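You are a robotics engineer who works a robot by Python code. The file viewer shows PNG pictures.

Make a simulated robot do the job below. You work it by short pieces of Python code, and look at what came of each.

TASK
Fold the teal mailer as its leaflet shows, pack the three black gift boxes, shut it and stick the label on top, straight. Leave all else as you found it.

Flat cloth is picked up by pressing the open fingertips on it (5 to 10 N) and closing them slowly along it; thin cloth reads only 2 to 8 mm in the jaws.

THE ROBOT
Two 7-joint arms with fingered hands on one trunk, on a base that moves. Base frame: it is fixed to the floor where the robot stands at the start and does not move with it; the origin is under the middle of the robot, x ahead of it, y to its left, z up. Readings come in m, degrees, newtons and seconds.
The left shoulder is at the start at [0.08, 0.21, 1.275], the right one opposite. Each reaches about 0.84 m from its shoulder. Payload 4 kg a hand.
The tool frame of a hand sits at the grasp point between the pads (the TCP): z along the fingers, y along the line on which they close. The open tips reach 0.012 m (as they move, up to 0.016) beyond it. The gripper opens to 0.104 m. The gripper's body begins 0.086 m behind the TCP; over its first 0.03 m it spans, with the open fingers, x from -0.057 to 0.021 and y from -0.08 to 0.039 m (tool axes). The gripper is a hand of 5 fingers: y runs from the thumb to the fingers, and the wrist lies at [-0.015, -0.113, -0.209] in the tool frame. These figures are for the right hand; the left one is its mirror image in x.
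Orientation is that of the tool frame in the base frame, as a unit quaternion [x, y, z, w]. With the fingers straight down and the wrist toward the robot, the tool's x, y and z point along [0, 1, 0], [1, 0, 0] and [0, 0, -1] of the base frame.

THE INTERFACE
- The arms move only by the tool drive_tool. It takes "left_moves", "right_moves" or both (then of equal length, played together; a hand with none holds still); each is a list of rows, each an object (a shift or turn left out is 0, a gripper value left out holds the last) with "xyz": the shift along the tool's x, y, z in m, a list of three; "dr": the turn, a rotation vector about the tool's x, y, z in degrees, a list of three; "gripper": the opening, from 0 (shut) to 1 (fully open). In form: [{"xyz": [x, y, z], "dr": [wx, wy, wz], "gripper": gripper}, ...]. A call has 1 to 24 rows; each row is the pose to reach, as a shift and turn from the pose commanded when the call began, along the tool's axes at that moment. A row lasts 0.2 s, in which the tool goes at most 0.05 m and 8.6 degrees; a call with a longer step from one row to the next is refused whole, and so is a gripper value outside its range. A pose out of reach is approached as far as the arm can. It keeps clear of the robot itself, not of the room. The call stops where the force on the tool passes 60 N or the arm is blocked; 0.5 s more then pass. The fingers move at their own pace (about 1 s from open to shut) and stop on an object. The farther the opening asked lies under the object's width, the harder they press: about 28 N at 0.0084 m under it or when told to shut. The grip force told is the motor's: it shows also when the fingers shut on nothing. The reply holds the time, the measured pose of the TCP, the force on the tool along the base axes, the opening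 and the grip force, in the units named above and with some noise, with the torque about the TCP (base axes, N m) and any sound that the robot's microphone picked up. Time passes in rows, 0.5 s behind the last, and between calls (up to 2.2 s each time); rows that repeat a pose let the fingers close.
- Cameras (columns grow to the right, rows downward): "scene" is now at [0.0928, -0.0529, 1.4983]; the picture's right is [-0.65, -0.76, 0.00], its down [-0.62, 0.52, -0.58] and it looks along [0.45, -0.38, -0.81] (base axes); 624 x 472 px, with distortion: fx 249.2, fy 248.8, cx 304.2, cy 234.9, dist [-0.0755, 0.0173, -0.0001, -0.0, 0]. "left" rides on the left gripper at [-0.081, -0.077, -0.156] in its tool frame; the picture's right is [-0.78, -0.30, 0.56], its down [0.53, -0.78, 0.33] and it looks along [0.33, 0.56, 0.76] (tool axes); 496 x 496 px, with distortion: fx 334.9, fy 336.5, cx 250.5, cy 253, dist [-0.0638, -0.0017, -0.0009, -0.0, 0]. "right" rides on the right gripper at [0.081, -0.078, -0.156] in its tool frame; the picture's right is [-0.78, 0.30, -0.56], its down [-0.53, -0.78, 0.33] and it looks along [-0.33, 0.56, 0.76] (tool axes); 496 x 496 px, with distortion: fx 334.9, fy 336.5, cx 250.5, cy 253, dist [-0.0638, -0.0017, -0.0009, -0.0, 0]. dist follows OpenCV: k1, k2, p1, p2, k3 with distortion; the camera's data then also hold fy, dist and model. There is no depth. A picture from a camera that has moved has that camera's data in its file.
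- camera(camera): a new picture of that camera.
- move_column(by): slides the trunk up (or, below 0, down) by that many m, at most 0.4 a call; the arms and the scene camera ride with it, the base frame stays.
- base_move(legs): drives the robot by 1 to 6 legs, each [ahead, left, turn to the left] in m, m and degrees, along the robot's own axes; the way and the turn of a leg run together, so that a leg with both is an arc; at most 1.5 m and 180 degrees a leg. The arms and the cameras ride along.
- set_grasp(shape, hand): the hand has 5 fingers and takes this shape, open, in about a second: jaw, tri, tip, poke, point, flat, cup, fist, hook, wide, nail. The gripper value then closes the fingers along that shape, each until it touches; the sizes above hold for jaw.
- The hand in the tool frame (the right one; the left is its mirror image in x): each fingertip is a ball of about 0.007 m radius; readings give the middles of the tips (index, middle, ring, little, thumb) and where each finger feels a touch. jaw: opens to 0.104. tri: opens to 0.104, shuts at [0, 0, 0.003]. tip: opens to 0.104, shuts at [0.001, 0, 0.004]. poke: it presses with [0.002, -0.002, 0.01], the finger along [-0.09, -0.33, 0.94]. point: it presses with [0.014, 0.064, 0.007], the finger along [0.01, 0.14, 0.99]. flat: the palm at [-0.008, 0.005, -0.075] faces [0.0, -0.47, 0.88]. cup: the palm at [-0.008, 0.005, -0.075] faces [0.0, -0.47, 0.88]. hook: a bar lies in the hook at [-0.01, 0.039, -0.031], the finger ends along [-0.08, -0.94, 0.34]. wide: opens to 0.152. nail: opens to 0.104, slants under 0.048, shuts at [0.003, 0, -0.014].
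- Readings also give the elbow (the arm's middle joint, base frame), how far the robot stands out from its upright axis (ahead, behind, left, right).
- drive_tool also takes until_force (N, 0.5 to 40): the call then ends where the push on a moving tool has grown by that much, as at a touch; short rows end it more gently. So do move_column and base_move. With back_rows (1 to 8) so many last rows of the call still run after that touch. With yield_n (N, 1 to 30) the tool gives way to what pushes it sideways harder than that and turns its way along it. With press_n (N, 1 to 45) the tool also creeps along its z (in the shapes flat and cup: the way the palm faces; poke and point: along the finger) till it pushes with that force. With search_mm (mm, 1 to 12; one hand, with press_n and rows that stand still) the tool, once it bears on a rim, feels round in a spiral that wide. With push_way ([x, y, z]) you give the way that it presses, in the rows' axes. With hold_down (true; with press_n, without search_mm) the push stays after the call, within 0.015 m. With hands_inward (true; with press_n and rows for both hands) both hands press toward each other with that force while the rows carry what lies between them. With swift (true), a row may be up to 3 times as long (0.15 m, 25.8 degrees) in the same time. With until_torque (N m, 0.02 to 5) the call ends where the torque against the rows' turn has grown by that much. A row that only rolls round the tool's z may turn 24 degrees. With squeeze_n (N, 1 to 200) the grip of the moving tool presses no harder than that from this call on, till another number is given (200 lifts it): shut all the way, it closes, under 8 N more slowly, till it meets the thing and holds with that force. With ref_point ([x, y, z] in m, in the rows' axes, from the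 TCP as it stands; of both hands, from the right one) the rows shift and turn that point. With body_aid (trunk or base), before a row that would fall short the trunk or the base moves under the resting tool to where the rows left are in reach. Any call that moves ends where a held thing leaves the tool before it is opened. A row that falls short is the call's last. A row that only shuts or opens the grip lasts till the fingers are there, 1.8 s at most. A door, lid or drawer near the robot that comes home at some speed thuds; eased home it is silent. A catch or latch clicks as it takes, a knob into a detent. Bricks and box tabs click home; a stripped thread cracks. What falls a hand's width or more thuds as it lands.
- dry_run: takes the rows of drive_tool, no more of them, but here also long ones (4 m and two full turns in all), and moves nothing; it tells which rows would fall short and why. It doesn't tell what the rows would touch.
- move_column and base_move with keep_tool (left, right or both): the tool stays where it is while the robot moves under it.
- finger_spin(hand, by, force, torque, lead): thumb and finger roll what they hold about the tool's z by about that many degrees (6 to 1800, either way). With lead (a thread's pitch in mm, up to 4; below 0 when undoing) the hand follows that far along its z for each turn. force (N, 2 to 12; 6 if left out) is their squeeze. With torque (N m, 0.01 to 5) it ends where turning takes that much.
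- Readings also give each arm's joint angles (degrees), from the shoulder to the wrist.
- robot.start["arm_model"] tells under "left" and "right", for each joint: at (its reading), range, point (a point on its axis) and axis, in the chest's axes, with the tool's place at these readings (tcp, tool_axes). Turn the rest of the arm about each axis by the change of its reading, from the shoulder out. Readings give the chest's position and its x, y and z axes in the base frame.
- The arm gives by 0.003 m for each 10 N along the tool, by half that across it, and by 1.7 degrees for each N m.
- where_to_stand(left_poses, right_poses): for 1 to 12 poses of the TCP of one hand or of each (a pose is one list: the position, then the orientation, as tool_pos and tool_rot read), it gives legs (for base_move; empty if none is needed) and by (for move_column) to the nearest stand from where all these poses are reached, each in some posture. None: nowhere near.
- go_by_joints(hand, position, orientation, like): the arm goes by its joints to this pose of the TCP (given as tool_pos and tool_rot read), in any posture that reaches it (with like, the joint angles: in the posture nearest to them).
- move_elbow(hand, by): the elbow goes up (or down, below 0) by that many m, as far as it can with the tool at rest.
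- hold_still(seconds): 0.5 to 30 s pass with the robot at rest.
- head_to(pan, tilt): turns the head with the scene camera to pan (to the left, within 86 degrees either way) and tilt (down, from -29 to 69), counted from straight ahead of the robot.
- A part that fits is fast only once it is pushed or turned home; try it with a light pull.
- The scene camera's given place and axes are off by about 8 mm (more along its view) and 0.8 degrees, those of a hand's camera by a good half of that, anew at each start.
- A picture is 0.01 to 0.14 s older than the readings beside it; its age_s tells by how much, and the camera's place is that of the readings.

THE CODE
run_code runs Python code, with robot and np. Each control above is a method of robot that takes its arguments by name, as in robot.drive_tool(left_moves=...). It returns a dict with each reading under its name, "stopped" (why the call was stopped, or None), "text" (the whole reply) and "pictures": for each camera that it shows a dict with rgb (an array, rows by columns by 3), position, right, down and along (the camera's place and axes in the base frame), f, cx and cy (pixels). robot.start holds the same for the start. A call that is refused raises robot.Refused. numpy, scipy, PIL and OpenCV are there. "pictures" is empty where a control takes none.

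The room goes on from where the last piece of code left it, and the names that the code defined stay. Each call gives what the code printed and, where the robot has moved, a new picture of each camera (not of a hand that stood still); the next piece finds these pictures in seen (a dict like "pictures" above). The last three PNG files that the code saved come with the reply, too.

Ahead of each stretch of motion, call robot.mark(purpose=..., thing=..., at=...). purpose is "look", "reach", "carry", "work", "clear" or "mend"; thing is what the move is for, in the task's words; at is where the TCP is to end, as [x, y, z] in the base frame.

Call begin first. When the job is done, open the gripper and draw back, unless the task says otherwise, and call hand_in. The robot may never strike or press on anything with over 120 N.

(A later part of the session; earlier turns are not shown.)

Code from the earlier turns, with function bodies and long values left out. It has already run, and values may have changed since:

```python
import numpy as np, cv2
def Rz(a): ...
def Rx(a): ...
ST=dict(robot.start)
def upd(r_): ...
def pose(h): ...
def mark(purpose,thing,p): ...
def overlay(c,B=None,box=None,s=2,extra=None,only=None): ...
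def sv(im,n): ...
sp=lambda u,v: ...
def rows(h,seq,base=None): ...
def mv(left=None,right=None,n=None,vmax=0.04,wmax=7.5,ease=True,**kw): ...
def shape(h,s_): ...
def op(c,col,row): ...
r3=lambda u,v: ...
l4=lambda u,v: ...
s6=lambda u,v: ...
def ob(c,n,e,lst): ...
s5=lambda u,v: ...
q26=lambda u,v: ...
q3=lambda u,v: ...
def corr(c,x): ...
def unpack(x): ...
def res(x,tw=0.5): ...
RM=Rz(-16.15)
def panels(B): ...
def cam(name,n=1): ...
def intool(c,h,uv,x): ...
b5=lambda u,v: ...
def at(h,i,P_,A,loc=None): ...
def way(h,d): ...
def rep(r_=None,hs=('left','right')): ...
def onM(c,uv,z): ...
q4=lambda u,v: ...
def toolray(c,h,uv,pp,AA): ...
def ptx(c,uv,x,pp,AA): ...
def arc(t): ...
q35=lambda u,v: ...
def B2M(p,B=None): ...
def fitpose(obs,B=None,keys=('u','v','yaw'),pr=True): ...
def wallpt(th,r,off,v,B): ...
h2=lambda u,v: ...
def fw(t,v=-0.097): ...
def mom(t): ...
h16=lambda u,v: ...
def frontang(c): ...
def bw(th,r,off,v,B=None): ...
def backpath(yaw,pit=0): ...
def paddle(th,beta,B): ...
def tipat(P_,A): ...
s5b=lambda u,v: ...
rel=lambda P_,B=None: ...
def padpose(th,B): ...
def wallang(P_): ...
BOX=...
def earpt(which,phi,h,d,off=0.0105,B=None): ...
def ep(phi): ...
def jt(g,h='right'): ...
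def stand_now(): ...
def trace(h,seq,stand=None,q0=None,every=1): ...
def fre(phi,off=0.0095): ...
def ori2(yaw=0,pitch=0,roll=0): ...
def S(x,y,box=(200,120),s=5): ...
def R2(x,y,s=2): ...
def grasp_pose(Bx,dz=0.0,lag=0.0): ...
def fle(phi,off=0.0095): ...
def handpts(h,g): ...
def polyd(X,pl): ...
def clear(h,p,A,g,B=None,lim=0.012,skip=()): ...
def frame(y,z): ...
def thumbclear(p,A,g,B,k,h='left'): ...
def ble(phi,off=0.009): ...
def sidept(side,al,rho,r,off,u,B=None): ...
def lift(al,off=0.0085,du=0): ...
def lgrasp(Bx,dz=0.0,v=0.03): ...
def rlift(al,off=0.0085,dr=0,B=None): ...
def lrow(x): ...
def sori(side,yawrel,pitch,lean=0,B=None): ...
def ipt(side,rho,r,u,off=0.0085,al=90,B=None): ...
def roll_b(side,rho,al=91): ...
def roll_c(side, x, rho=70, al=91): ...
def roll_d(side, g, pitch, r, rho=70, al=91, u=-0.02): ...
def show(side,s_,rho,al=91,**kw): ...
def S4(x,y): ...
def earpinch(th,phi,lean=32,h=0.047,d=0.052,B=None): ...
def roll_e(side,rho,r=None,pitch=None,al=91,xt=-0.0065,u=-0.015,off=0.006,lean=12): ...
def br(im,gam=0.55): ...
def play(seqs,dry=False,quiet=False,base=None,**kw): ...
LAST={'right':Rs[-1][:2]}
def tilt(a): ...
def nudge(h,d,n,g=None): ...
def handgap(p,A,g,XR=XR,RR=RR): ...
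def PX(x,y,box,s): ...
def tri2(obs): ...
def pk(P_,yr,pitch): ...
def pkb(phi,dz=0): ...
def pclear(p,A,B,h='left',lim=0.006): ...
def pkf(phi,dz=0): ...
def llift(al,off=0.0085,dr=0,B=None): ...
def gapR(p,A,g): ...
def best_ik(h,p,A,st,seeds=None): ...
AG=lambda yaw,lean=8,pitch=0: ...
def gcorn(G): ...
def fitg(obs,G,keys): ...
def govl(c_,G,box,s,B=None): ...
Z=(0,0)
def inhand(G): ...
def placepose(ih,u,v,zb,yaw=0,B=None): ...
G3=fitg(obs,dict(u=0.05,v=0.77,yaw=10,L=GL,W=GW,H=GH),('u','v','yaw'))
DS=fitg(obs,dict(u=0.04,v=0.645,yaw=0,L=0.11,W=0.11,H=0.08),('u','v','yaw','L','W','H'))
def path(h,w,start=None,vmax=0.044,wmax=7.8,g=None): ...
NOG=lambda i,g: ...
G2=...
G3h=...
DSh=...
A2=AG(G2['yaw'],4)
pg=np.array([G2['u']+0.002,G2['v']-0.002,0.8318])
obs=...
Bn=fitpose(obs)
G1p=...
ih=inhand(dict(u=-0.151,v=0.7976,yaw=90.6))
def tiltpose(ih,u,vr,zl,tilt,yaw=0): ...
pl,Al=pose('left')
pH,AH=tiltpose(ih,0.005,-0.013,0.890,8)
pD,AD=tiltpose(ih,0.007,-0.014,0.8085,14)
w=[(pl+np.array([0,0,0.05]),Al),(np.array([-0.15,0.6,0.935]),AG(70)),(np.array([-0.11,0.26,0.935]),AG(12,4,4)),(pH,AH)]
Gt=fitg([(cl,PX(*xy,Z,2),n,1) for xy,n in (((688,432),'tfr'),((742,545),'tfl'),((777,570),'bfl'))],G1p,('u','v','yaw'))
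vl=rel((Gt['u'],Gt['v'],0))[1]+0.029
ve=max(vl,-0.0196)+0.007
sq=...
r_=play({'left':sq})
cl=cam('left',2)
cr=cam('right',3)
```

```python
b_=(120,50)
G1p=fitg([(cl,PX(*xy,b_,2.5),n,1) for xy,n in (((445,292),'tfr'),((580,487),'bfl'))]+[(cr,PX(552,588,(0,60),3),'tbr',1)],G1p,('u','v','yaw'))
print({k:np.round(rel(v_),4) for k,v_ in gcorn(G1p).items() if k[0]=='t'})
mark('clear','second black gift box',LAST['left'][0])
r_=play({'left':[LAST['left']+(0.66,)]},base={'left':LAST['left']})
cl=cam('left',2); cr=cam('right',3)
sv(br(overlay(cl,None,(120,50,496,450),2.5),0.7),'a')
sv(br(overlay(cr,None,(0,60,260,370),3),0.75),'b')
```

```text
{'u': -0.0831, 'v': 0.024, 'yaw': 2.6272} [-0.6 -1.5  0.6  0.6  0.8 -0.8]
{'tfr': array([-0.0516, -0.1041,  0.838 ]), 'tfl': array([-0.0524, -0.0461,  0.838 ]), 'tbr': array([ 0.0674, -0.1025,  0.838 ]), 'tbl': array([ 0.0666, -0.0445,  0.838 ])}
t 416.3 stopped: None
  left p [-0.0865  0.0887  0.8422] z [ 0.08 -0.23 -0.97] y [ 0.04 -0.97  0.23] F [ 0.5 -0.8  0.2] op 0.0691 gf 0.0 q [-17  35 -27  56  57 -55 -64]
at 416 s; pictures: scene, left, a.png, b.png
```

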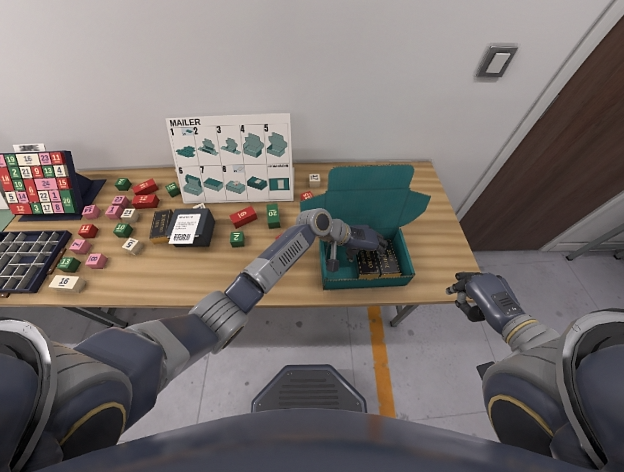

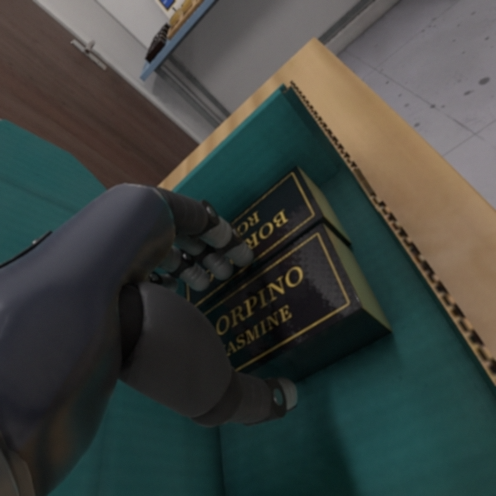

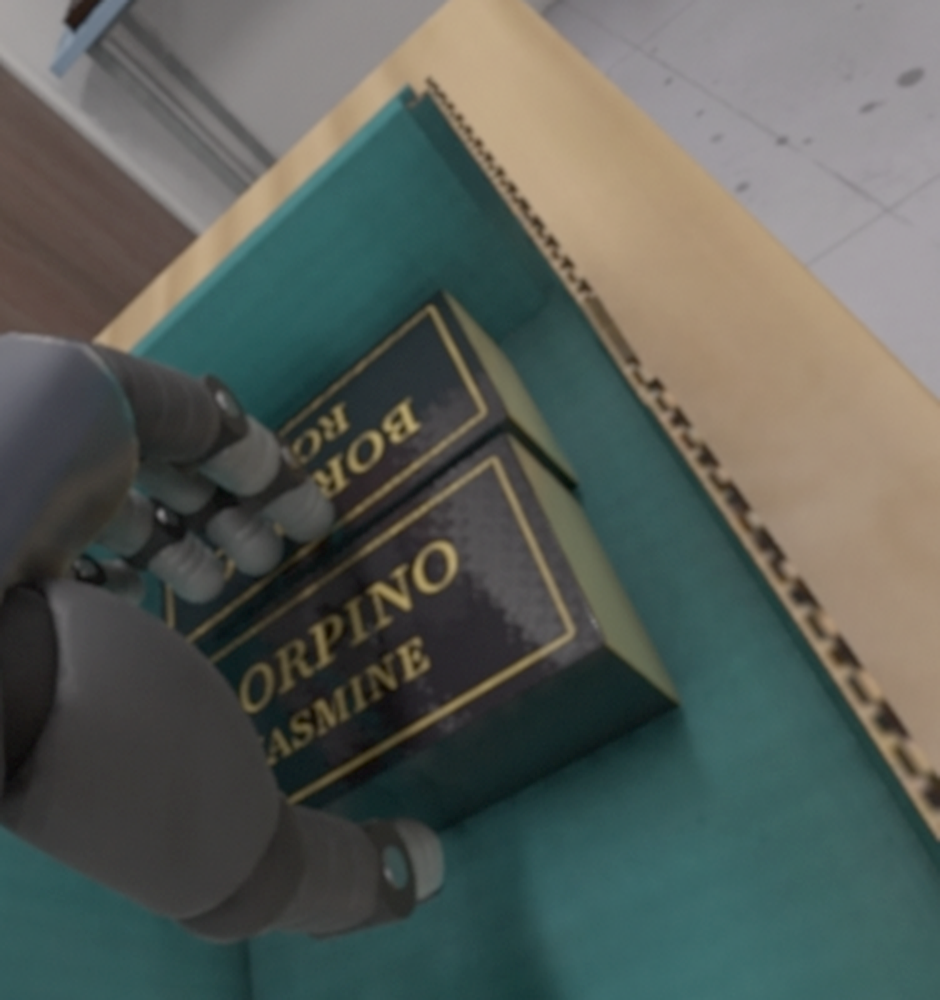

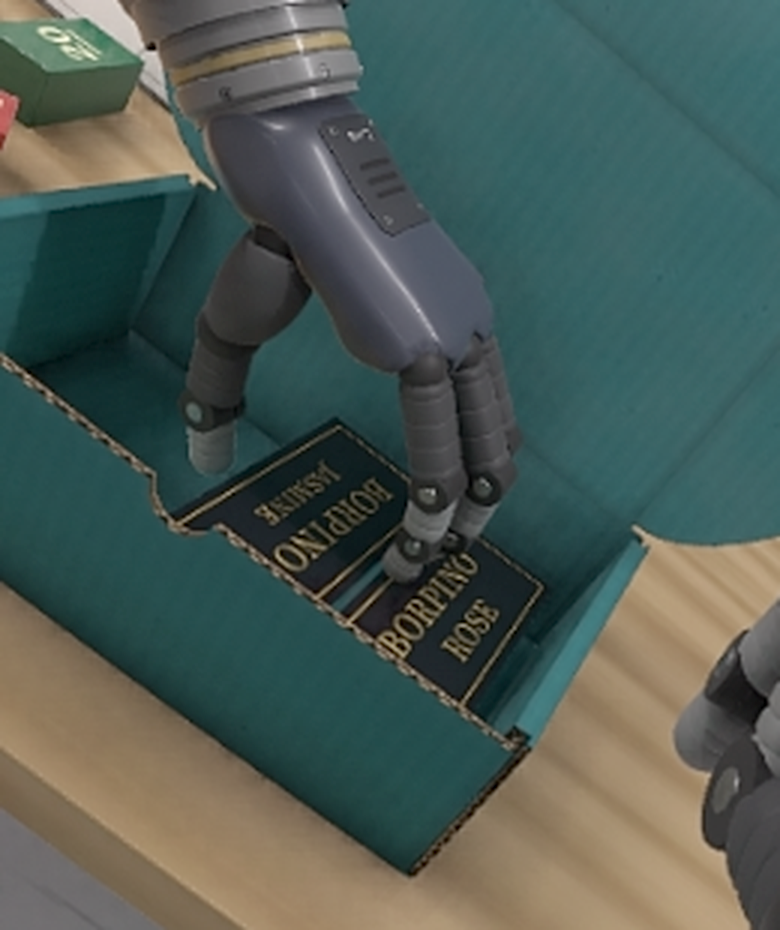

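```python
G2p=fitg([(cl,PX(*xy,b_,2.5),n,1) for xy,n in (((505,430),'tfr'),((607,645),'tfl'),((680,707),'bfl'))]+[(cr,PX(338,418,(0,60),3),'tbl',1)],dict(G1p,v=0.085),('u','v','yaw'))
print({k:np.round(rel(v_),4) for k,v_ in gcorn(G2p).items() if k[0]=='t'})
print({k:np.round(v_,3) for k,v_ in gcorn(G3h).items() if k[0]=='t'}); print({k:np.round(v_,3) for k,v_ in gcorn(DSh).items() if k[0]=='t'})
st=np.array(stand_now())
for du,dvv,dz in ((0,0,0),(0,0,-0.1),(0.04,0,0),(0.06,0,0),(0.06,0,-0.05)):
    print((du,dvv,dz),[best_ik('left',(0.063,0.772,0.832),AG(190.4,ln,-4),st+[du,dvv,dz]) for ln in (0,-4)],best_ik('left',(-0.087,0.16,0.835),AG(2,-3,-4),st+[du,dvv,dz]))
```

```text
{'u': -0.083, 'v': 0.0866, 'yaw': 1.7634} [ 1.   2.2 -1.  -0.6  0.6 -0.2  0.7 -1.2]
{'tfr': array([-0.0499, -0.0407,  0.838 ]), 'tfl': array([-0.0498,  0.0173,  0.838 ]), 'tbr': array([ 0.0691, -0.0408,  0.838 ]), 'tbl': array([0.0692, 0.0172, 0.838 ])}
{'tfr': array([0.009, 0.732, 0.833]), 'tfl': array([-0.001,  0.79 ,  0.833]), 'tbr': array([0.127, 0.754, 0.833]), 'tbl': array([0.116, 0.811, 0.833])}
{'tfr': array([-0.014,  0.591,  0.869]), 'tfl': array([-0.014,  0.709,  0.869]), 'tbr': array([0.094, 0.591, 0.869]), 'tbl': array([0.094, 0.709, 0.869])}
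(0, 0, 0) [(-8, [21, 69, -146, 3, -71, 62, -83]), (-3, [21, 67, -37, 3, 1, -63, 97])] (47, [-8, 43, -44, 54, 56, -68, -51])
(0, 0, -0.1) [(13, [24, 72, -36, 15, 1, -82, 89]), (24, [26, 66, -28, 26, -7, -84, 89])] (53, [6, 71, -87, 65, 92, -58, -34])
(0.04, 0, 0) [(18, [27, 59, -30, 20, -8, -76, 93]), (27, [29, 54, -27, 29, -12, -76, 93])] (52, [6, 61, -95, 65, 86, -46, -35])
(0.06, 0, 0) [(30, [29, 52, -25, 32, -14, -80, 90]), (36, [31, 48, -24, 38, -15, -79, 91])] (48, [8, 62, -99, 69, 85, -44, -30])
(0.06, 0, -0.05) [(30, [22, 51, 0, 41, -33, -85, 79]), (31, [22, 48, 1, 47, -32, -84, 80])] (48, [9, 68, -99, 76, 87, -47, -25])
at 416 s; pictures: none, as the robot has not moved
```

```python
mark('reach','third black gift box',pose('left')[0])
r_=upd(robot.base_move(legs=[[0.055,0,0]],keep_tool='left')); rep(r_); print(np.round(stand_now(),3))
pl,Al=pose('left')
A3=AG(G3h['yaw']+180,0,0)
c3=np.array([G3h['u'],G3h['v'],0])+Rz(G3h['yaw'])@np.array([0.003,0.002,0])
hov=c3+[0,0,0.905]
w=[(pl+np.array([0,0.004,0.075]),Al,0.66),(np.array([-0.12,0.26,0.95]),AG(40,4,8),0.7),(np.array([-0.08,0.55,0.96]),AG(115,2,4),0.72),(c3+[-0.02,-0.02,0.945],AG(178,0,0),0.72),(hov,A3,0.72)]
sq=path('left',w,g=lambda i,g:(None if i<4 else 0.72))
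for s_ in sq[:10]: print(np.round(s_[0],3),clear('left',s_[0],s_[1],0.7,lim=0.02))
trace('left',sq,every=4)
r_=play({'left':sq},dry=True)
```

```text
t 418.2 stopped: None
  left p [-0.0862  0.0884  0.8423] z [ 0.08 -0.23 -0.97] y [ 0.04 -0.97  0.23] F [0.3 0.2 0.6] op 0.0691 gf 0.1 q [-16  26 -29  69  50 -55 -57]
  right p [-0.2055 -0.0453  0.99  ] z [ 0.45  0.1  -0.89] y [0.87 0.19 0.46] F [0.3 0.2 0.8] op 0.0002 gf 0.1 q [-15 -59  54 130  98 -40 -63]
[-0.5    0.268  1.27 ]
[-0.086  0.089  0.869] {}
[-0.086  0.091  0.91 ] {}
[-0.088  0.099  0.924] {}
[-0.094  0.122  0.933] {}
[-0.103  0.157  0.94 ] {}
[-0.112  0.196  0.945] {}
[-0.118  0.235  0.948] {}
[-0.12   0.267  0.95 ] {}
[-0.119  0.296  0.952] {}
[-0.118  0.324  0.954] {}
0 [-16  27 -29  72  48 -59 -53] 0.0 0.0 elb [-0.3   0.45  1.  ] wr [-0.09  0.25  1.05]
4 [-12  17 -27 100  28 -71 -28] 0.0 0.0 elb [-0.35  0.47  0.98] wr [-0.15  0.3   1.13]
8 [ -4  -2 -20 123  10 -78 -18] 0.0 0.0 elb [-0.45  0.49  0.97] wr [-0.22  0.39  1.14]
12 [  4  -7 -13 129   0 -79  -6] 0.0 0.0 elb [-0.48  0.48  0.98] wr [-0.24  0.45  1.15]
16 [ 10  -2  -8 127  -9 -84   8] 0.0 0.0 elb [-0.45  0.48  0.97] wr [-0.22  0.49  1.16]
20 [ 14  11  -2 114 -19 -90  23] 0.0 0.0 elb [-0.39  0.49  0.97] wr [-0.16  0.54  1.16]
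24 [ 17  31   2  87 -30 -91  43] 0.0 0.0 elb [-0.29  0.52  1.  ] wr [-0.05  0.6   1.16]
28 [ 18  51   5  48 -40 -88  74] 0.0 0.0 elb [-0.21  0.55  1.06] wr [0.06 0.66 1.13]
29 [ 18  53   5  41 -40 -86  79] 0.0 0.0 elb [-0.21  0.55  1.07] wr [0.07 0.66 1.11]
DRY 30 left hand would fall short: row 15 (row 15: joint 4 at its end (1 is at the shoulder); short by 0.027 m and 205.0 degrees; another posture of the arm reaches the last pose; with body_aid the robot looks for a place from which the rows are in reach)
at 418 s; pictures: scene, right
```

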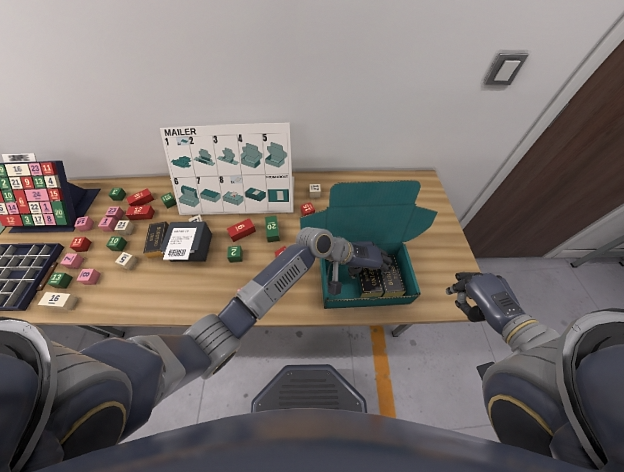

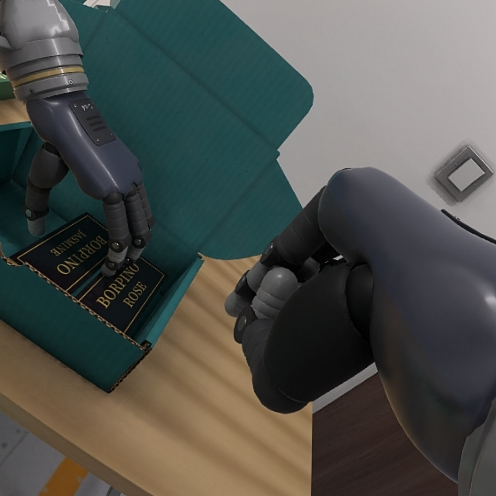

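```python
mark('reach','third black gift box',hov)
r_=play({'left':sq})
cl=cam('left',3); cs=cam('scene',4)
sv(br(govl(cl,G3h,None,2),0.7),'a'); sv(br(overlay(cs,None,(90,180,240,300),6),0.75),'b')
```

```text
t 426.0 stopped: None
  left p [0.0649 0.7746 0.9043] z [ 0.  0. -1.] y [-0.18  0.98  0.  ] F [ 0.   0.2 -0.1] op 0.0752 gf 0.1 q [ 18  52   6  42 -41 -86  78]
at 426 s; pictures: scene, left, a.png, b.png
```

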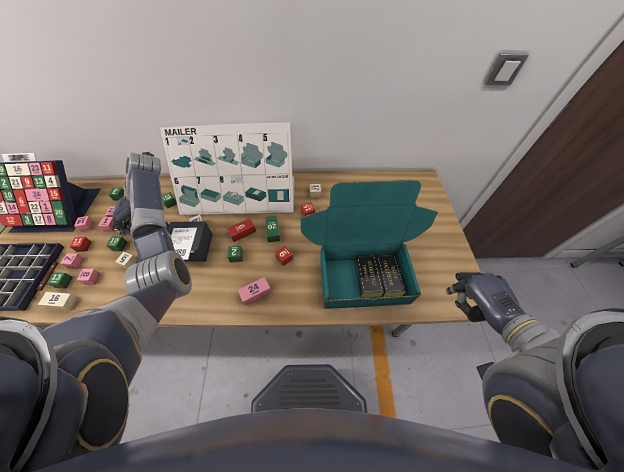

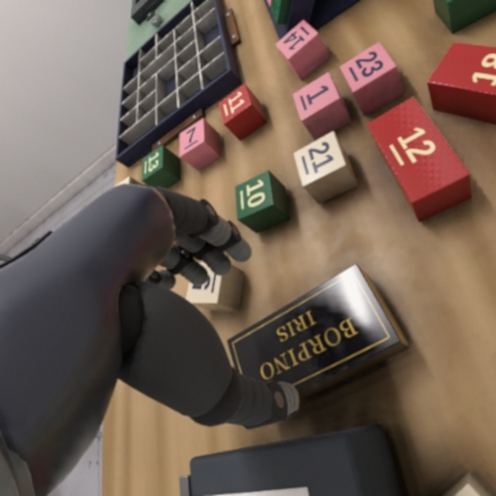

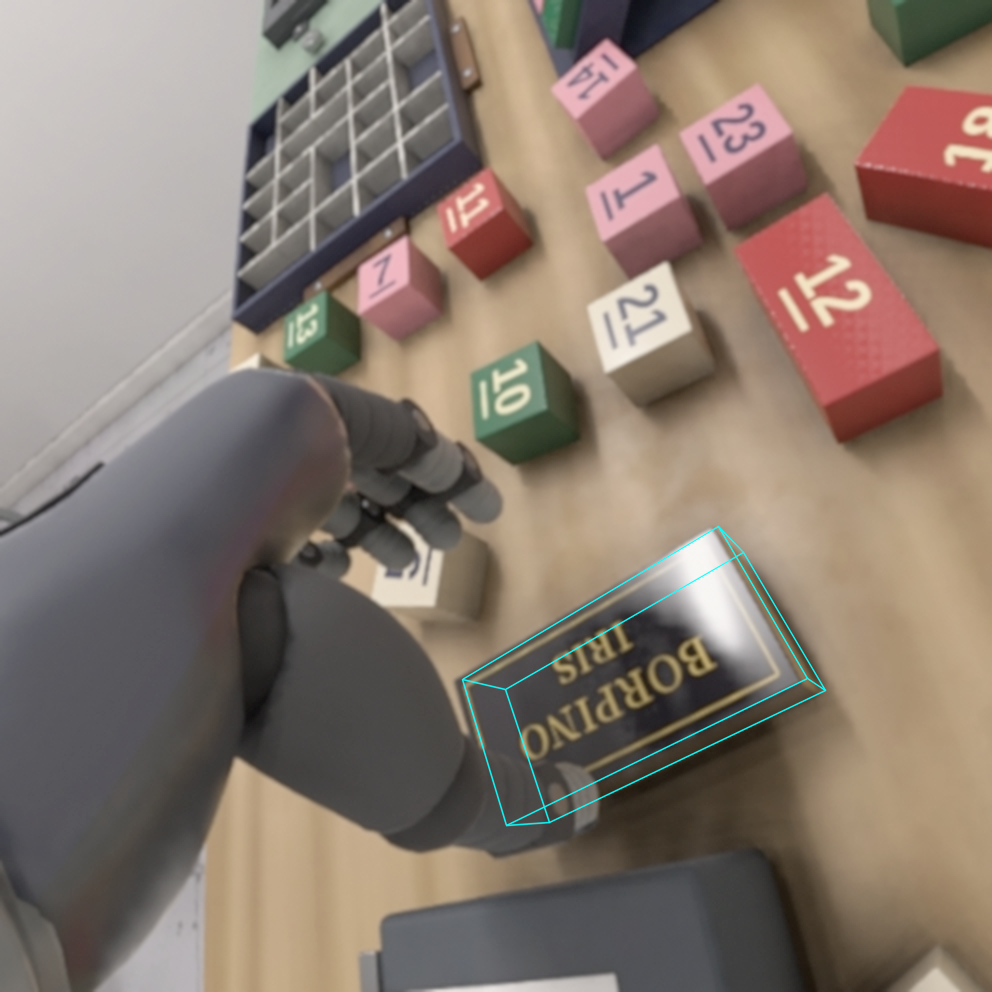

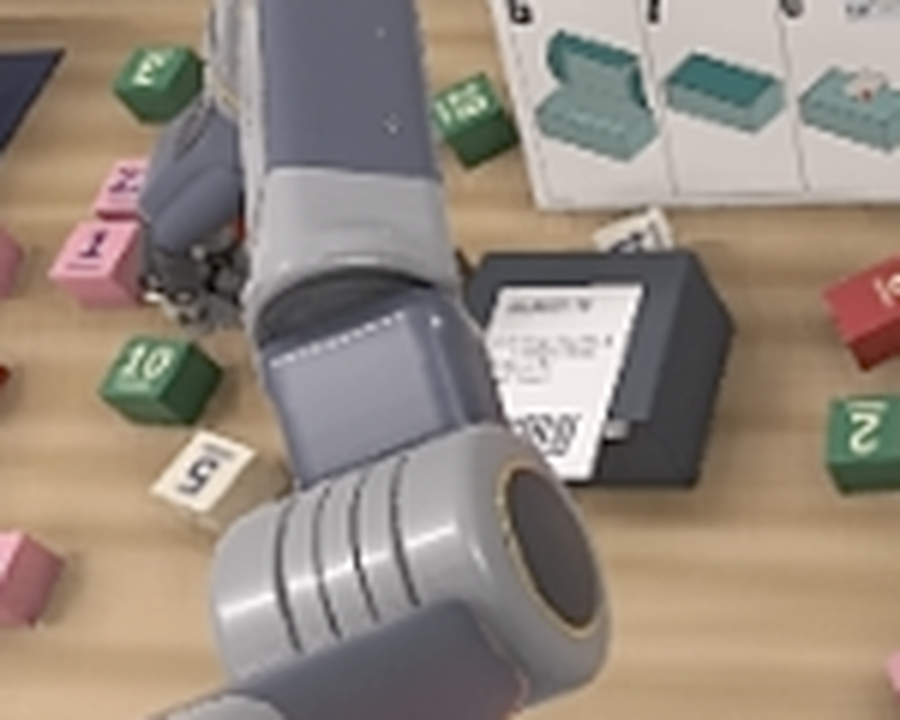

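```python
old=dict(cs); old['position']=cs['position']+RM@np.array([-0.601+0.5,-0.155-0.268,0.001])
x,e=tri2([(old,np.array([58,117.])),(cs,np.array([161,126.]))]); print('leaflet top left',np.round(x,3),e, 'foot',np.round(onM(cs,PX(537,208,(90,180),6),0.8),3))
G3n=fitg([(cl,PX(*xy,Z,2),n,1) for xy,n in (((712,528),'tbl'),((457,682),'tfl'),((803,683),'tbr'),((820,692),'bbr'))],dict(G3h,H=0.035,L=0.119,W=0.058),('u','v','yaw'))
print('dispenser top edge',[np.round(onM(cl,PX(*xy,Z,2),0.869),4) for xy in ((385,917),(700,862))])
A3=AG(G3n['yaw']+180,0,0)
pg=np.array([G3n['u'],G3n['v'],0.8325])+Rz(G3n['yaw'])@np.array([0.002,0.003,0])
print('cam at',np.round(pg+A3@np.array([-0.081,-0.077,-0.156]),3),'thumb IP outer',np.round(pg+A3@np.array([0,-0.059,-0.03]),4))
```

```text
leaflet top left [0.328 0.727 1.06 ] [0.0021, 0.0021] foot [0.177 0.733 0.8  ]
{'u': 0.0613, 'v': 0.7708, 'yaw': 10.4071} [ 0.7  0.6 -0.1  0.1 -0.9 -1.4  0.3  0.4]
dispenser top edge [array([-0.0194,  0.709 ,  0.869 ]), array([0.0907, 0.7102, 0.869 ])]
cam at [0.156 0.713 0.988] thumb IP outer [0.0734 0.716  0.8625]
at 426 s; pictures: none, as the robot has not moved
```

```python
sq=[(p,A,None) for p,A,g in path('left',[(pg+np.array([0,0.001,0.03]),A3),(pg,A3)],vmax=0.025)]
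mark('reach','third black gift box',pg)
r_=play({'left':sq})
if not r_['stopped']:
    r_=play({'left':[(pg,A3,0.45)]},base={'left':LAST['left']},squeeze_n=12)
pl,Al=pose('left')
print([np.round(pl+Al@np.array(t),4) for t in ST['left_touch'] if t is not None])
cl=cam('left',2); sv(br(govl(cl,G3n,(150,130,480,496),2.8),0.7),'a')
cr=cam('right',4); sv(br(overlay(cr,BOX,(0,100,260,420),3,only=('front','back','ir','il')),0.75),'b')
```

```text
t 428.1 stopped: None
  left p [0.0621 0.7752 0.8345] z [ 0.  0. -1.] y [-0.18  0.98  0.  ] F [ 0.2 -1.   0.1] op 0.0752 gf 0.1 q [ 19  51   6  32 -42 -77  86]
t 429.3 stopped: None
  > left_touch: [[-0.0058, 0.03, 0.0041], [0.0103, 0.0288, 0.0033], [0.028, 0.0284, 0.0004], -, [-0.0011, -0.0299, 0.0029]]
  left p [0.0619 0.7751 0.8341] z [-0. -0. -1.] y [-0.18  0.98 -0.  ] F [-0.4  0.9 -0.2] op 0.0538 gf 11.8 q [ 19  51   6  31 -42 -77  86]
[array([0.0622, 0.8057, 0.83  ]), array([0.0466, 0.8016, 0.8308]), array([0.0293, 0.7981, 0.8338]), array([0.0683, 0.7459, 0.8312])]
at 429 s; pictures: scene, left, a.png, b.png
```

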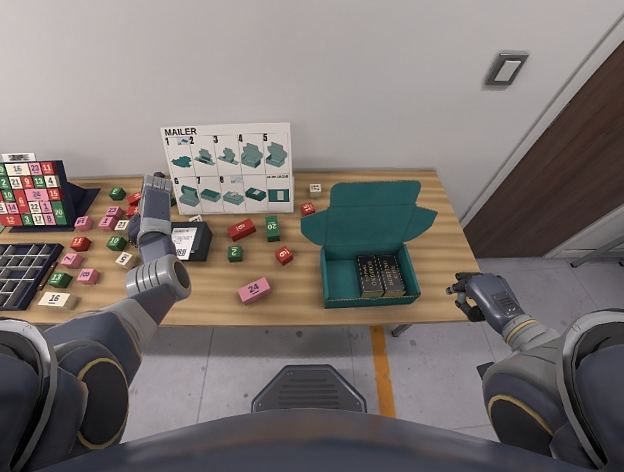

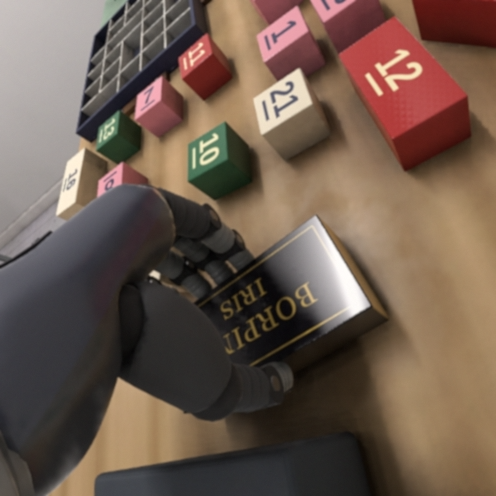

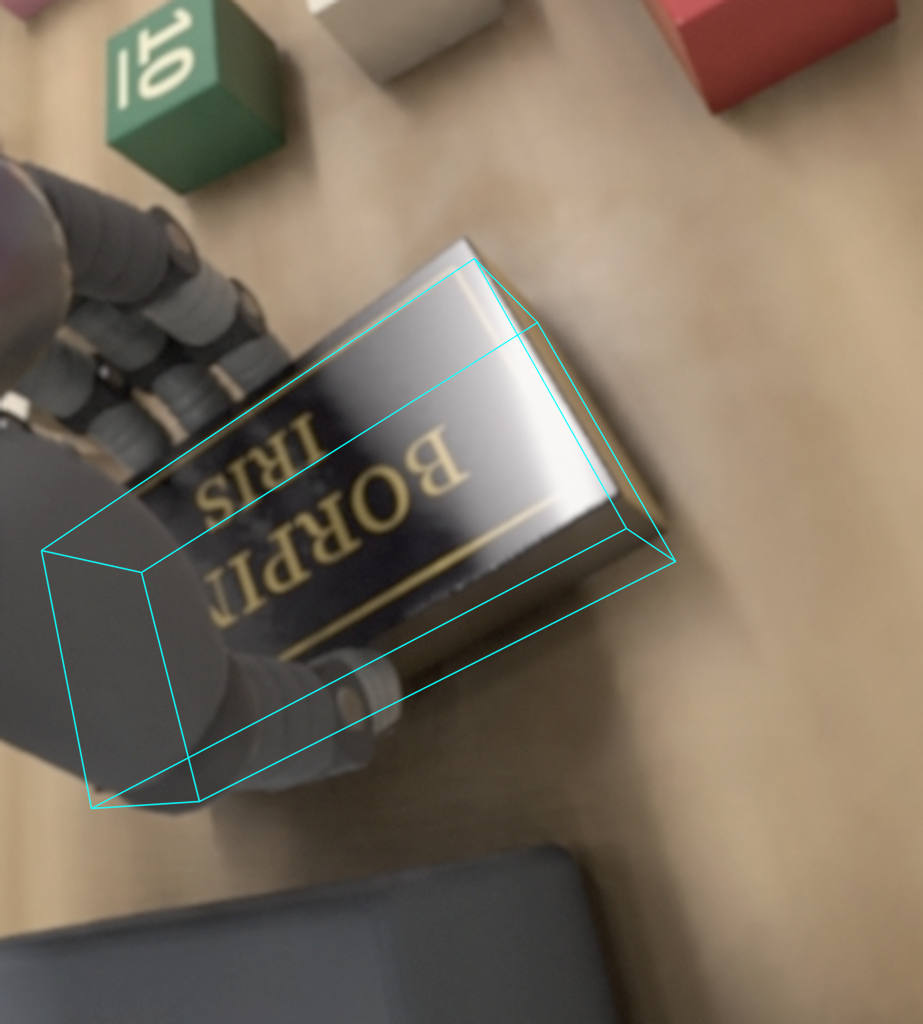

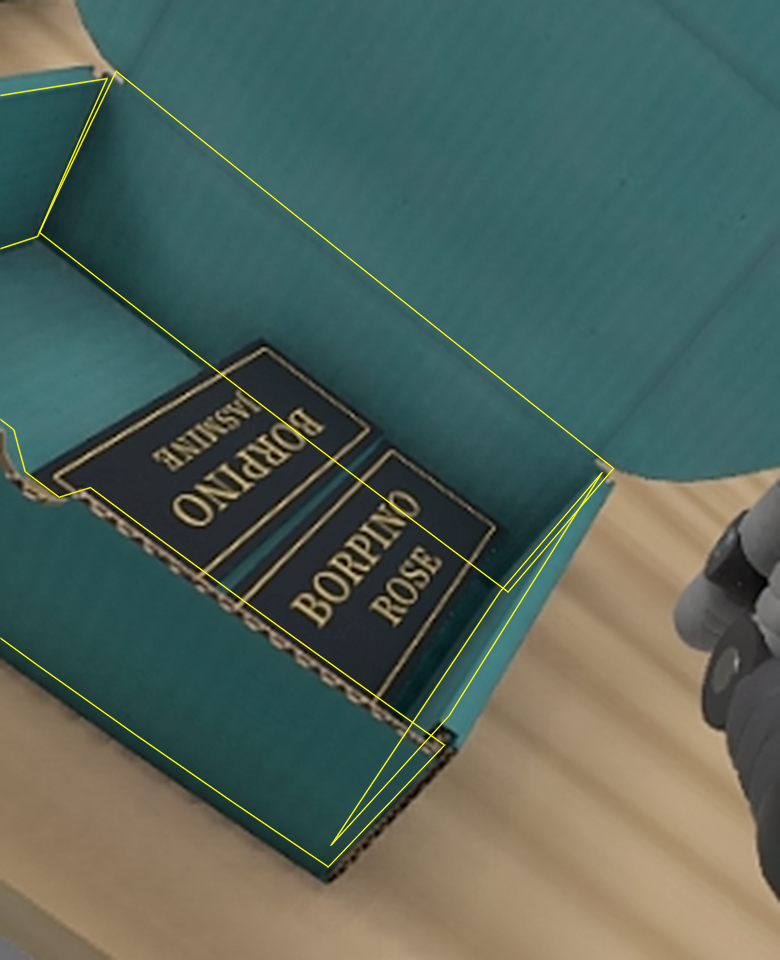

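```python
pl,Al=pose('left')
c3=pl+Al@np.array([0.001,-0.0003,0])
ih=inhand(dict(u=c3[0],v=c3[1],yaw=G3n['yaw']+180+0.8))
pH,AH=placepose(ih,0.001,0.060,0.892)
w=[(pl+np.array([0,0.003,0.075]),Al),(np.array([0.02,0.745,0.95]),AG(175,0,0)),(np.array([-0.09,0.55,0.955]),AG(108,0,0)),(np.array([-0.125,0.29,0.945]),AG(28,0,0)),(pH,AH)]
sq=path('left',w,g=NOG)
for s_ in sq[-10:]:
    X=np.array([s_[0]+s_[1]@(ih[0]+ih[1]@np.array([a*0.06,b*0.029,c_*0.035])) for a in (-1,1) for b in (-1,1) for c_ in (0,1)])
    print(np.round(s_[0],3),clear('left',s_[0],s_[1],0.56,lim=0.02),{k:int(1000*polyd(X,p_).min()) for k,p_ in panels(BOX).items() if polyd(X,p_).min()<0.02})
mark('carry','third black gift box',pH)
r_=play({'left':sq})
cl=cam('left',3); cr=cam('right',3)
sv(br(overlay(cl,BOX,None,2,only=('floor','front','back','ir','il')),0.7),'a')
sv(br(overlay(cr,BOX,(0,20,260,420),2.5,only=('front','back','ir','il')),0.75),'b')
```

```text
[-0.119  0.398  0.951] {} {}
[-0.121  0.376  0.95 ] {} {}
[-0.123  0.352  0.949] {} {}
[-0.124  0.328  0.947] {} {}
[-0.125  0.302  0.946] {} {}
[-0.124  0.274  0.944] {} {}
[-0.119  0.243  0.94 ] {} {}
[-0.11   0.209  0.935] {} {'ol': 19}
[-0.1    0.174  0.929] {} {'ebl': 18, 'ol': 18, 'il': 14}
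[-0.095  0.158  0.926] {} {}
t 437.2 stopped: None
  > left_touch: [[-0.006, 0.03, 0.0038], [0.0119, 0.0288, 0.0037], [0.0277, 0.0291, 0.0044], -, [0.0002, -0.0304, 0.0031]]
  left p [-0.0945  0.1564  0.9265] z [-0.    0.01 -1.  ] y [ 0.02 -1.   -0.01] F [ 0.1  0.2 -0.6] op 0.0528 gf 12.3 q [-15  31 -25  84  40 -86 -43]
at 437 s; pictures: scene, left, a.png, b.png
```

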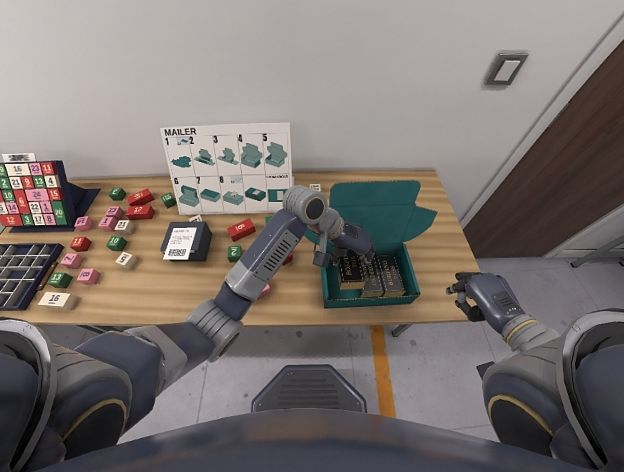

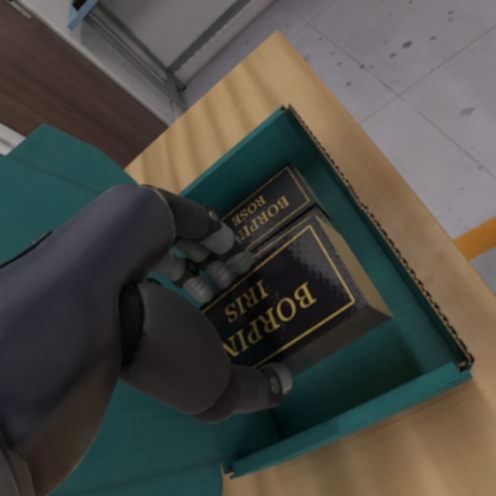

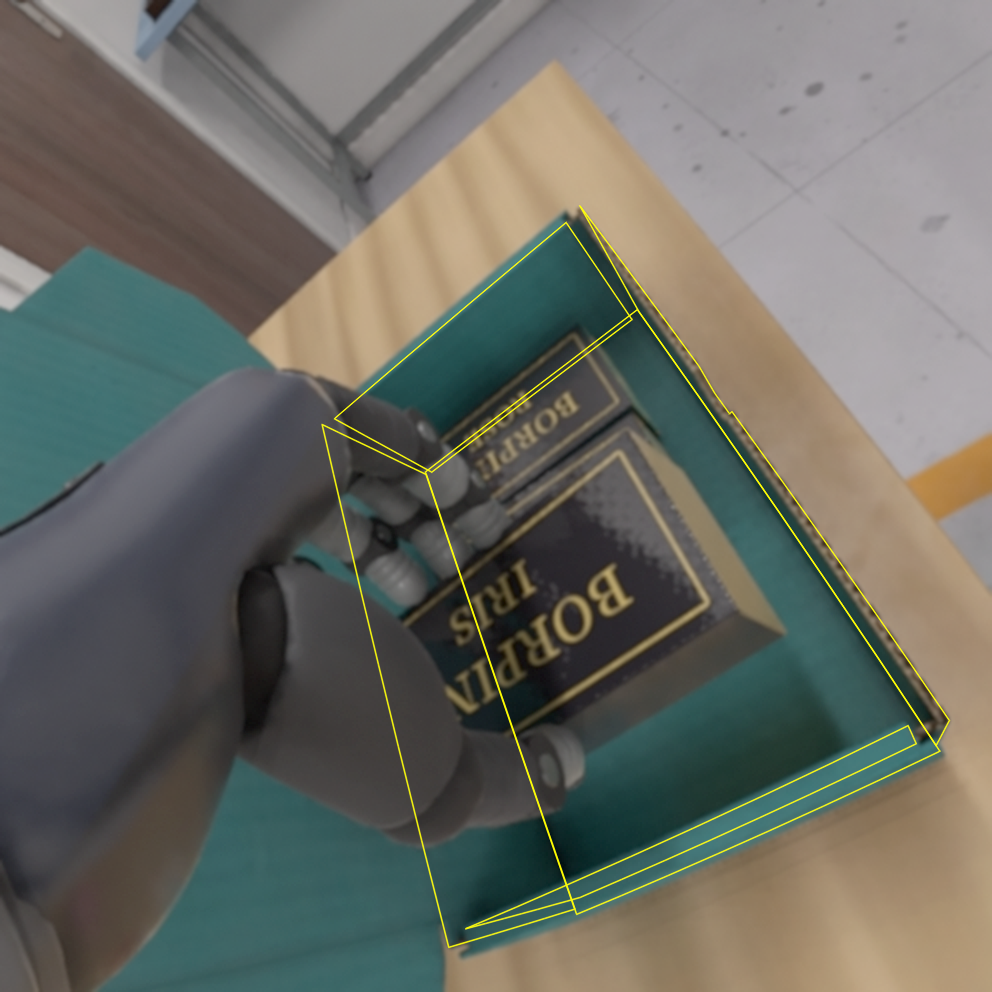

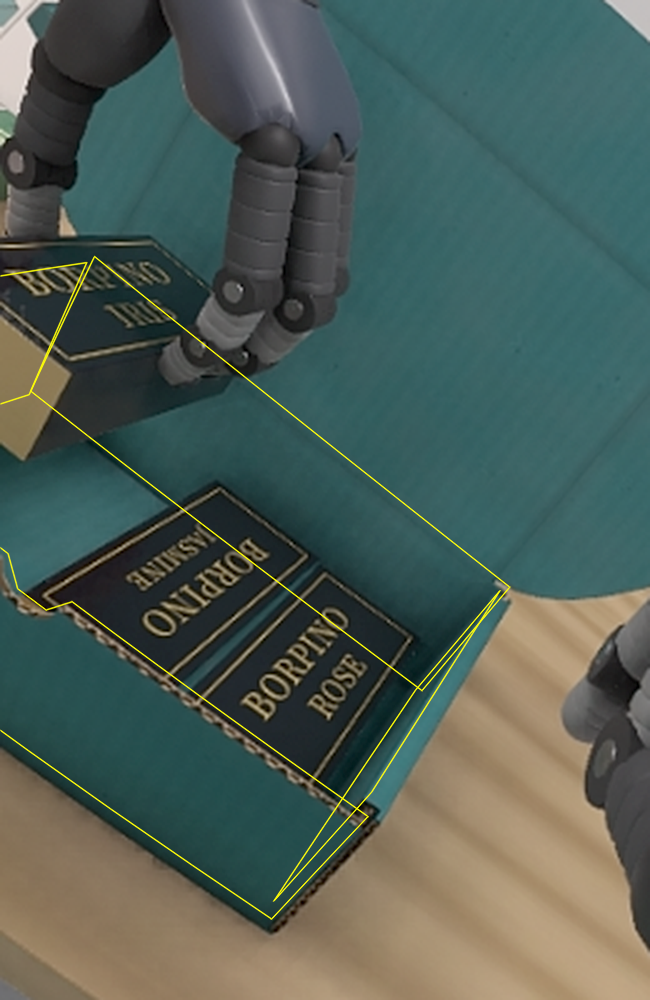

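```python
pP,AP=placepose(ih,0.007,0.0625,0.8035)
print(np.round(rel(pP),4))
sq=path('left',[(pP+np.array([-0.002,0.0,0.045]),AP),(pP+np.array([0,0,0.005]),AP)],vmax=0.03,g=NOG)+[(pP,AP,None)]
mark('carry','third black gift box',pP)
r_=play({'left':sq})
if not r_['stopped']:
    mark('clear','third black gift box',pP)
    r_=play({'left':[(pP,AP,0.60)]},base={'left':LAST['left']})
cl=cam('left',2); cr=cam('right',3)
sv(br(overlay(cl,BOX,None,2,only=('floor','front','back','ir','il')),0.7),'a')
sv(br(overlay(cr,None,(0,60,260,420),2.8),0.75),'b')
```

```text
[0.006  0.0622 0.8376]
t 438.8 stopped: None
  > left_touch: [[-0.0072, 0.0288, 0.0038], [0.0112, 0.0321, 0.0043], [0.0275, 0.0278, 0.0031], -, [0.0002, -0.0296, 0.0034]]
  left p [-0.0883  0.1598  0.84  ] z [ 0.01 -0.01 -1.  ] y [ 0.01 -1.    0.01] F [-1.3  1.1  7.8] op 0.0517 gf 12.5 q [-14  26 -25  74  40 -73 -54]
t 440.6 stopped: None
  > left_touch: [-, [0.0107, 0.0483, 0.0033], -, -, -]
  left p [-0.0881  0.1588  0.8392] z [ 0.02 -0.01 -1.  ] y [ 0.02 -1.    0.01] F [ 0.6  1.  -0.4] op 0.0647 gf 0.1 q [-14  25 -25  74  40 -73 -54]
at 441 s; pictures: scene, left, a.png, b.png
```

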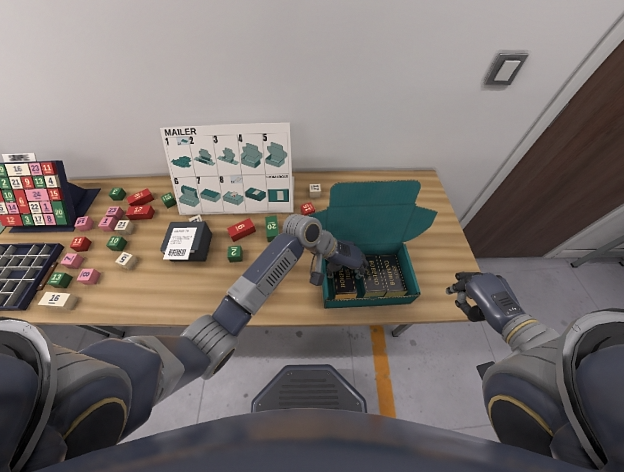

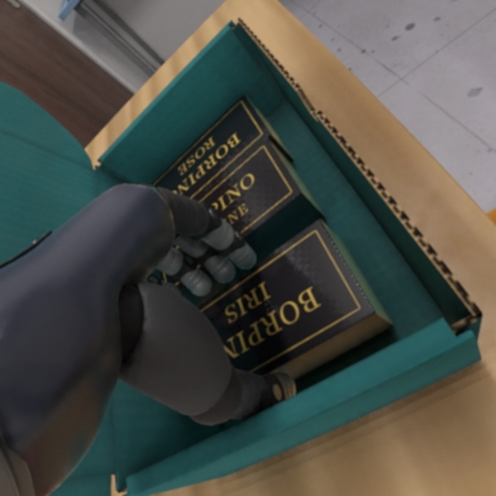

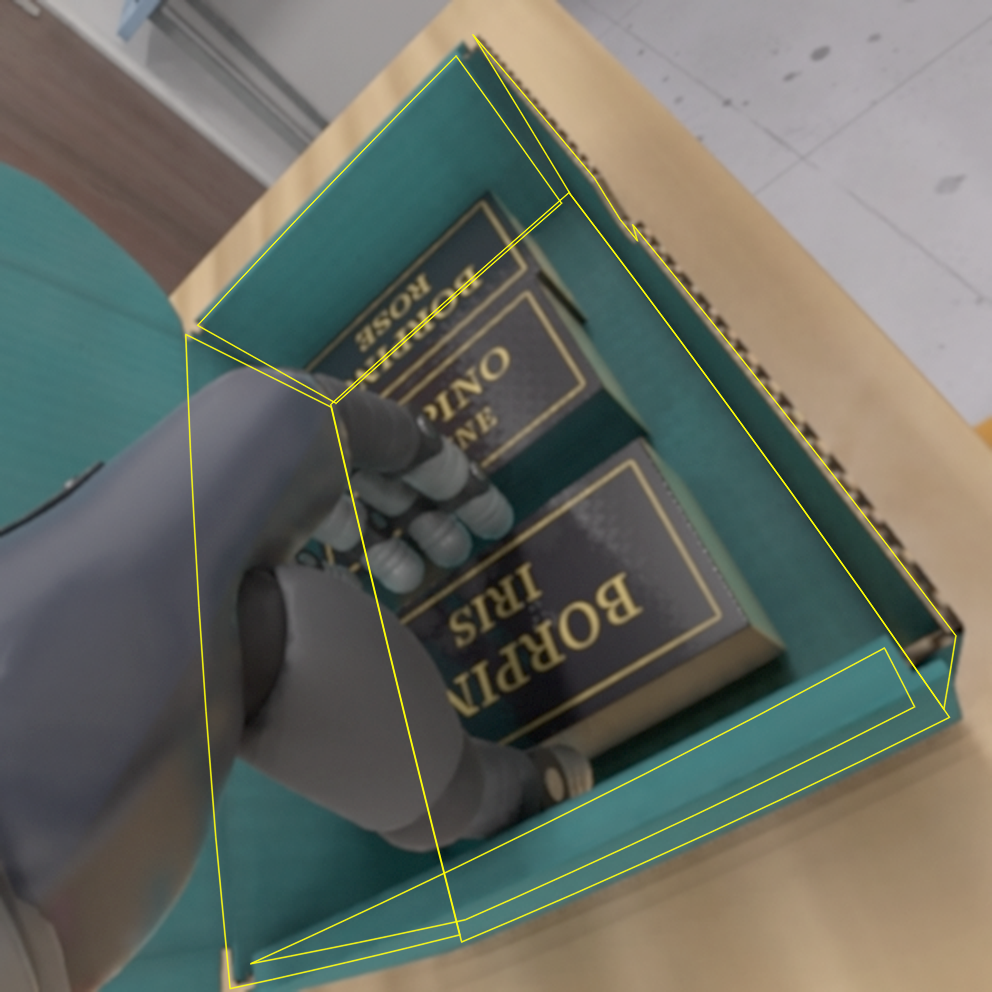

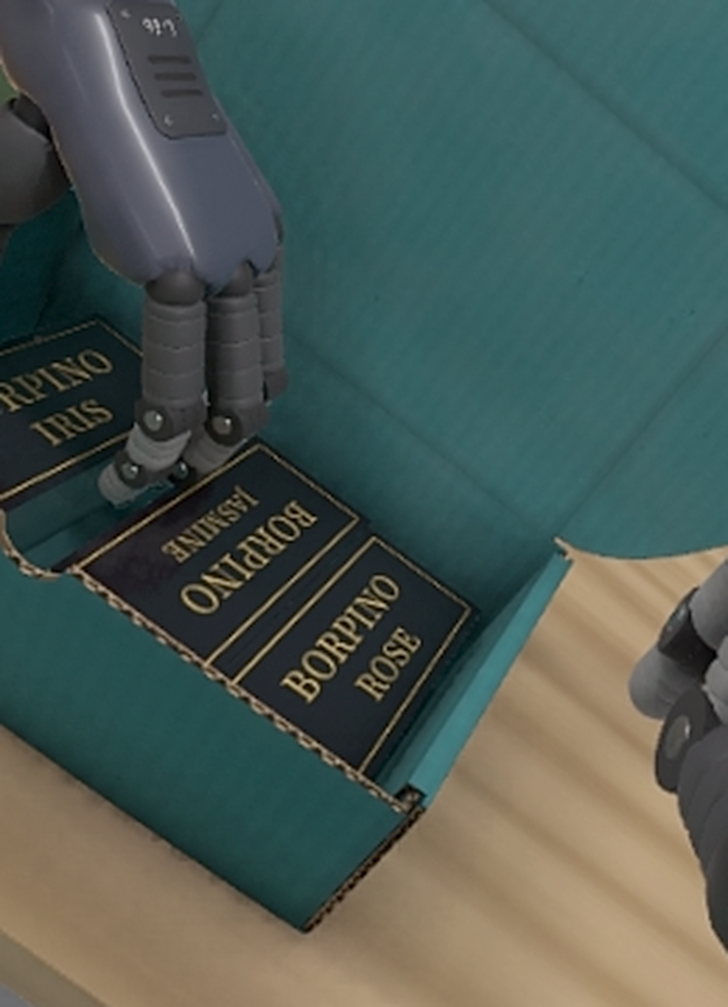

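```python
bR=(0,60)
obs=[(cr,PX(*xy,bR,2.8),n,i) for xy,n,i in (((307,925),'orr',0),((405,812),'front',7),((563,543),'back',3))]
obs+=[(cl,PX(*xy,Z,2),n,i) for xy,n,i in (((477,38),'front',7),((957,635),'front',2),((187,335),'back',3),((228,985),'back',2),((958,714),'ol',0))]
Bn=fitpose(obs); BOX.update(Bn)
G1p=fitg([(cl,PX(*xy,Z,2),n,1) for xy,n in (((488,192),'tfr'),((585,320),'bfl'))]+[(cr,PX(480,608,bR,2.8),'tbr',1),(cr,PX(370,527,bR,2.8),'tbl',1)],G1p,('u','v','yaw'))
print({k:np.round(rel(v_),4) for k,v_ in gcorn(G1p).items() if k[0]=='t'})
G3p=fitg([(cl,PX(*xy,Z,2),n,1) for xy,n in (((638,438),'tfr'),((750,625),'tfl'),((783,652),'bfl'))]+[(cr,PX(100,312,bR,2.8),'tbl',1)],dict(G1p,v=0.16),('u','v','yaw'))
print({k:np.round(rel(v_),4) for k,v_ in gcorn(G3p).items() if k[0]=='t'})
sv(br(govl(cr,G1p,(90,200,220,400),5,BOX),0.55),'b')
sv(br(overlay(cr,None,(90,200,220,400),5),0.5),'a')
```

```text
{'u': np.float64(-0.0936), 'v': np.float64(0.0979), 'yaw': np.float64(1.669)} res [ 0.4  0.8  1.7 -2.7  2.7  1.4 -1.2 -2.9  0.4 -0.  -0.2 -1.6  1.1  0.5
 -0.4  2.3]
{'u': -0.0838, 'v': 0.0192, 'yaw': 3.4285} [-0.5 -1.6  1.4  0.4  0.7 -0.8  0.5 -1. ]
{'tfr': array([-0.0511, -0.1097,  0.838 ]), 'tfl': array([-0.0528, -0.0517,  0.838 ]), 'tbr': array([ 0.0679, -0.1061,  0.838 ]), 'tbl': array([ 0.0661, -0.0481,  0.838 ])}
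{'u': -0.0872, 'v': 0.1596, 'yaw': 2.0117} [ 0.5  1.8 -1.  -0.2  1.  -0.7  0.5 -0.4]
{'tfr': array([-0.0511,  0.0321,  0.838 ]), 'tfl': array([-0.0515,  0.0901,  0.838 ]), 'tbr': array([0.0678, 0.0328, 0.838 ]), 'tbl': array([0.0675, 0.0908, 0.838 ])}
at 441 s; pictures: b.png, a.png
```

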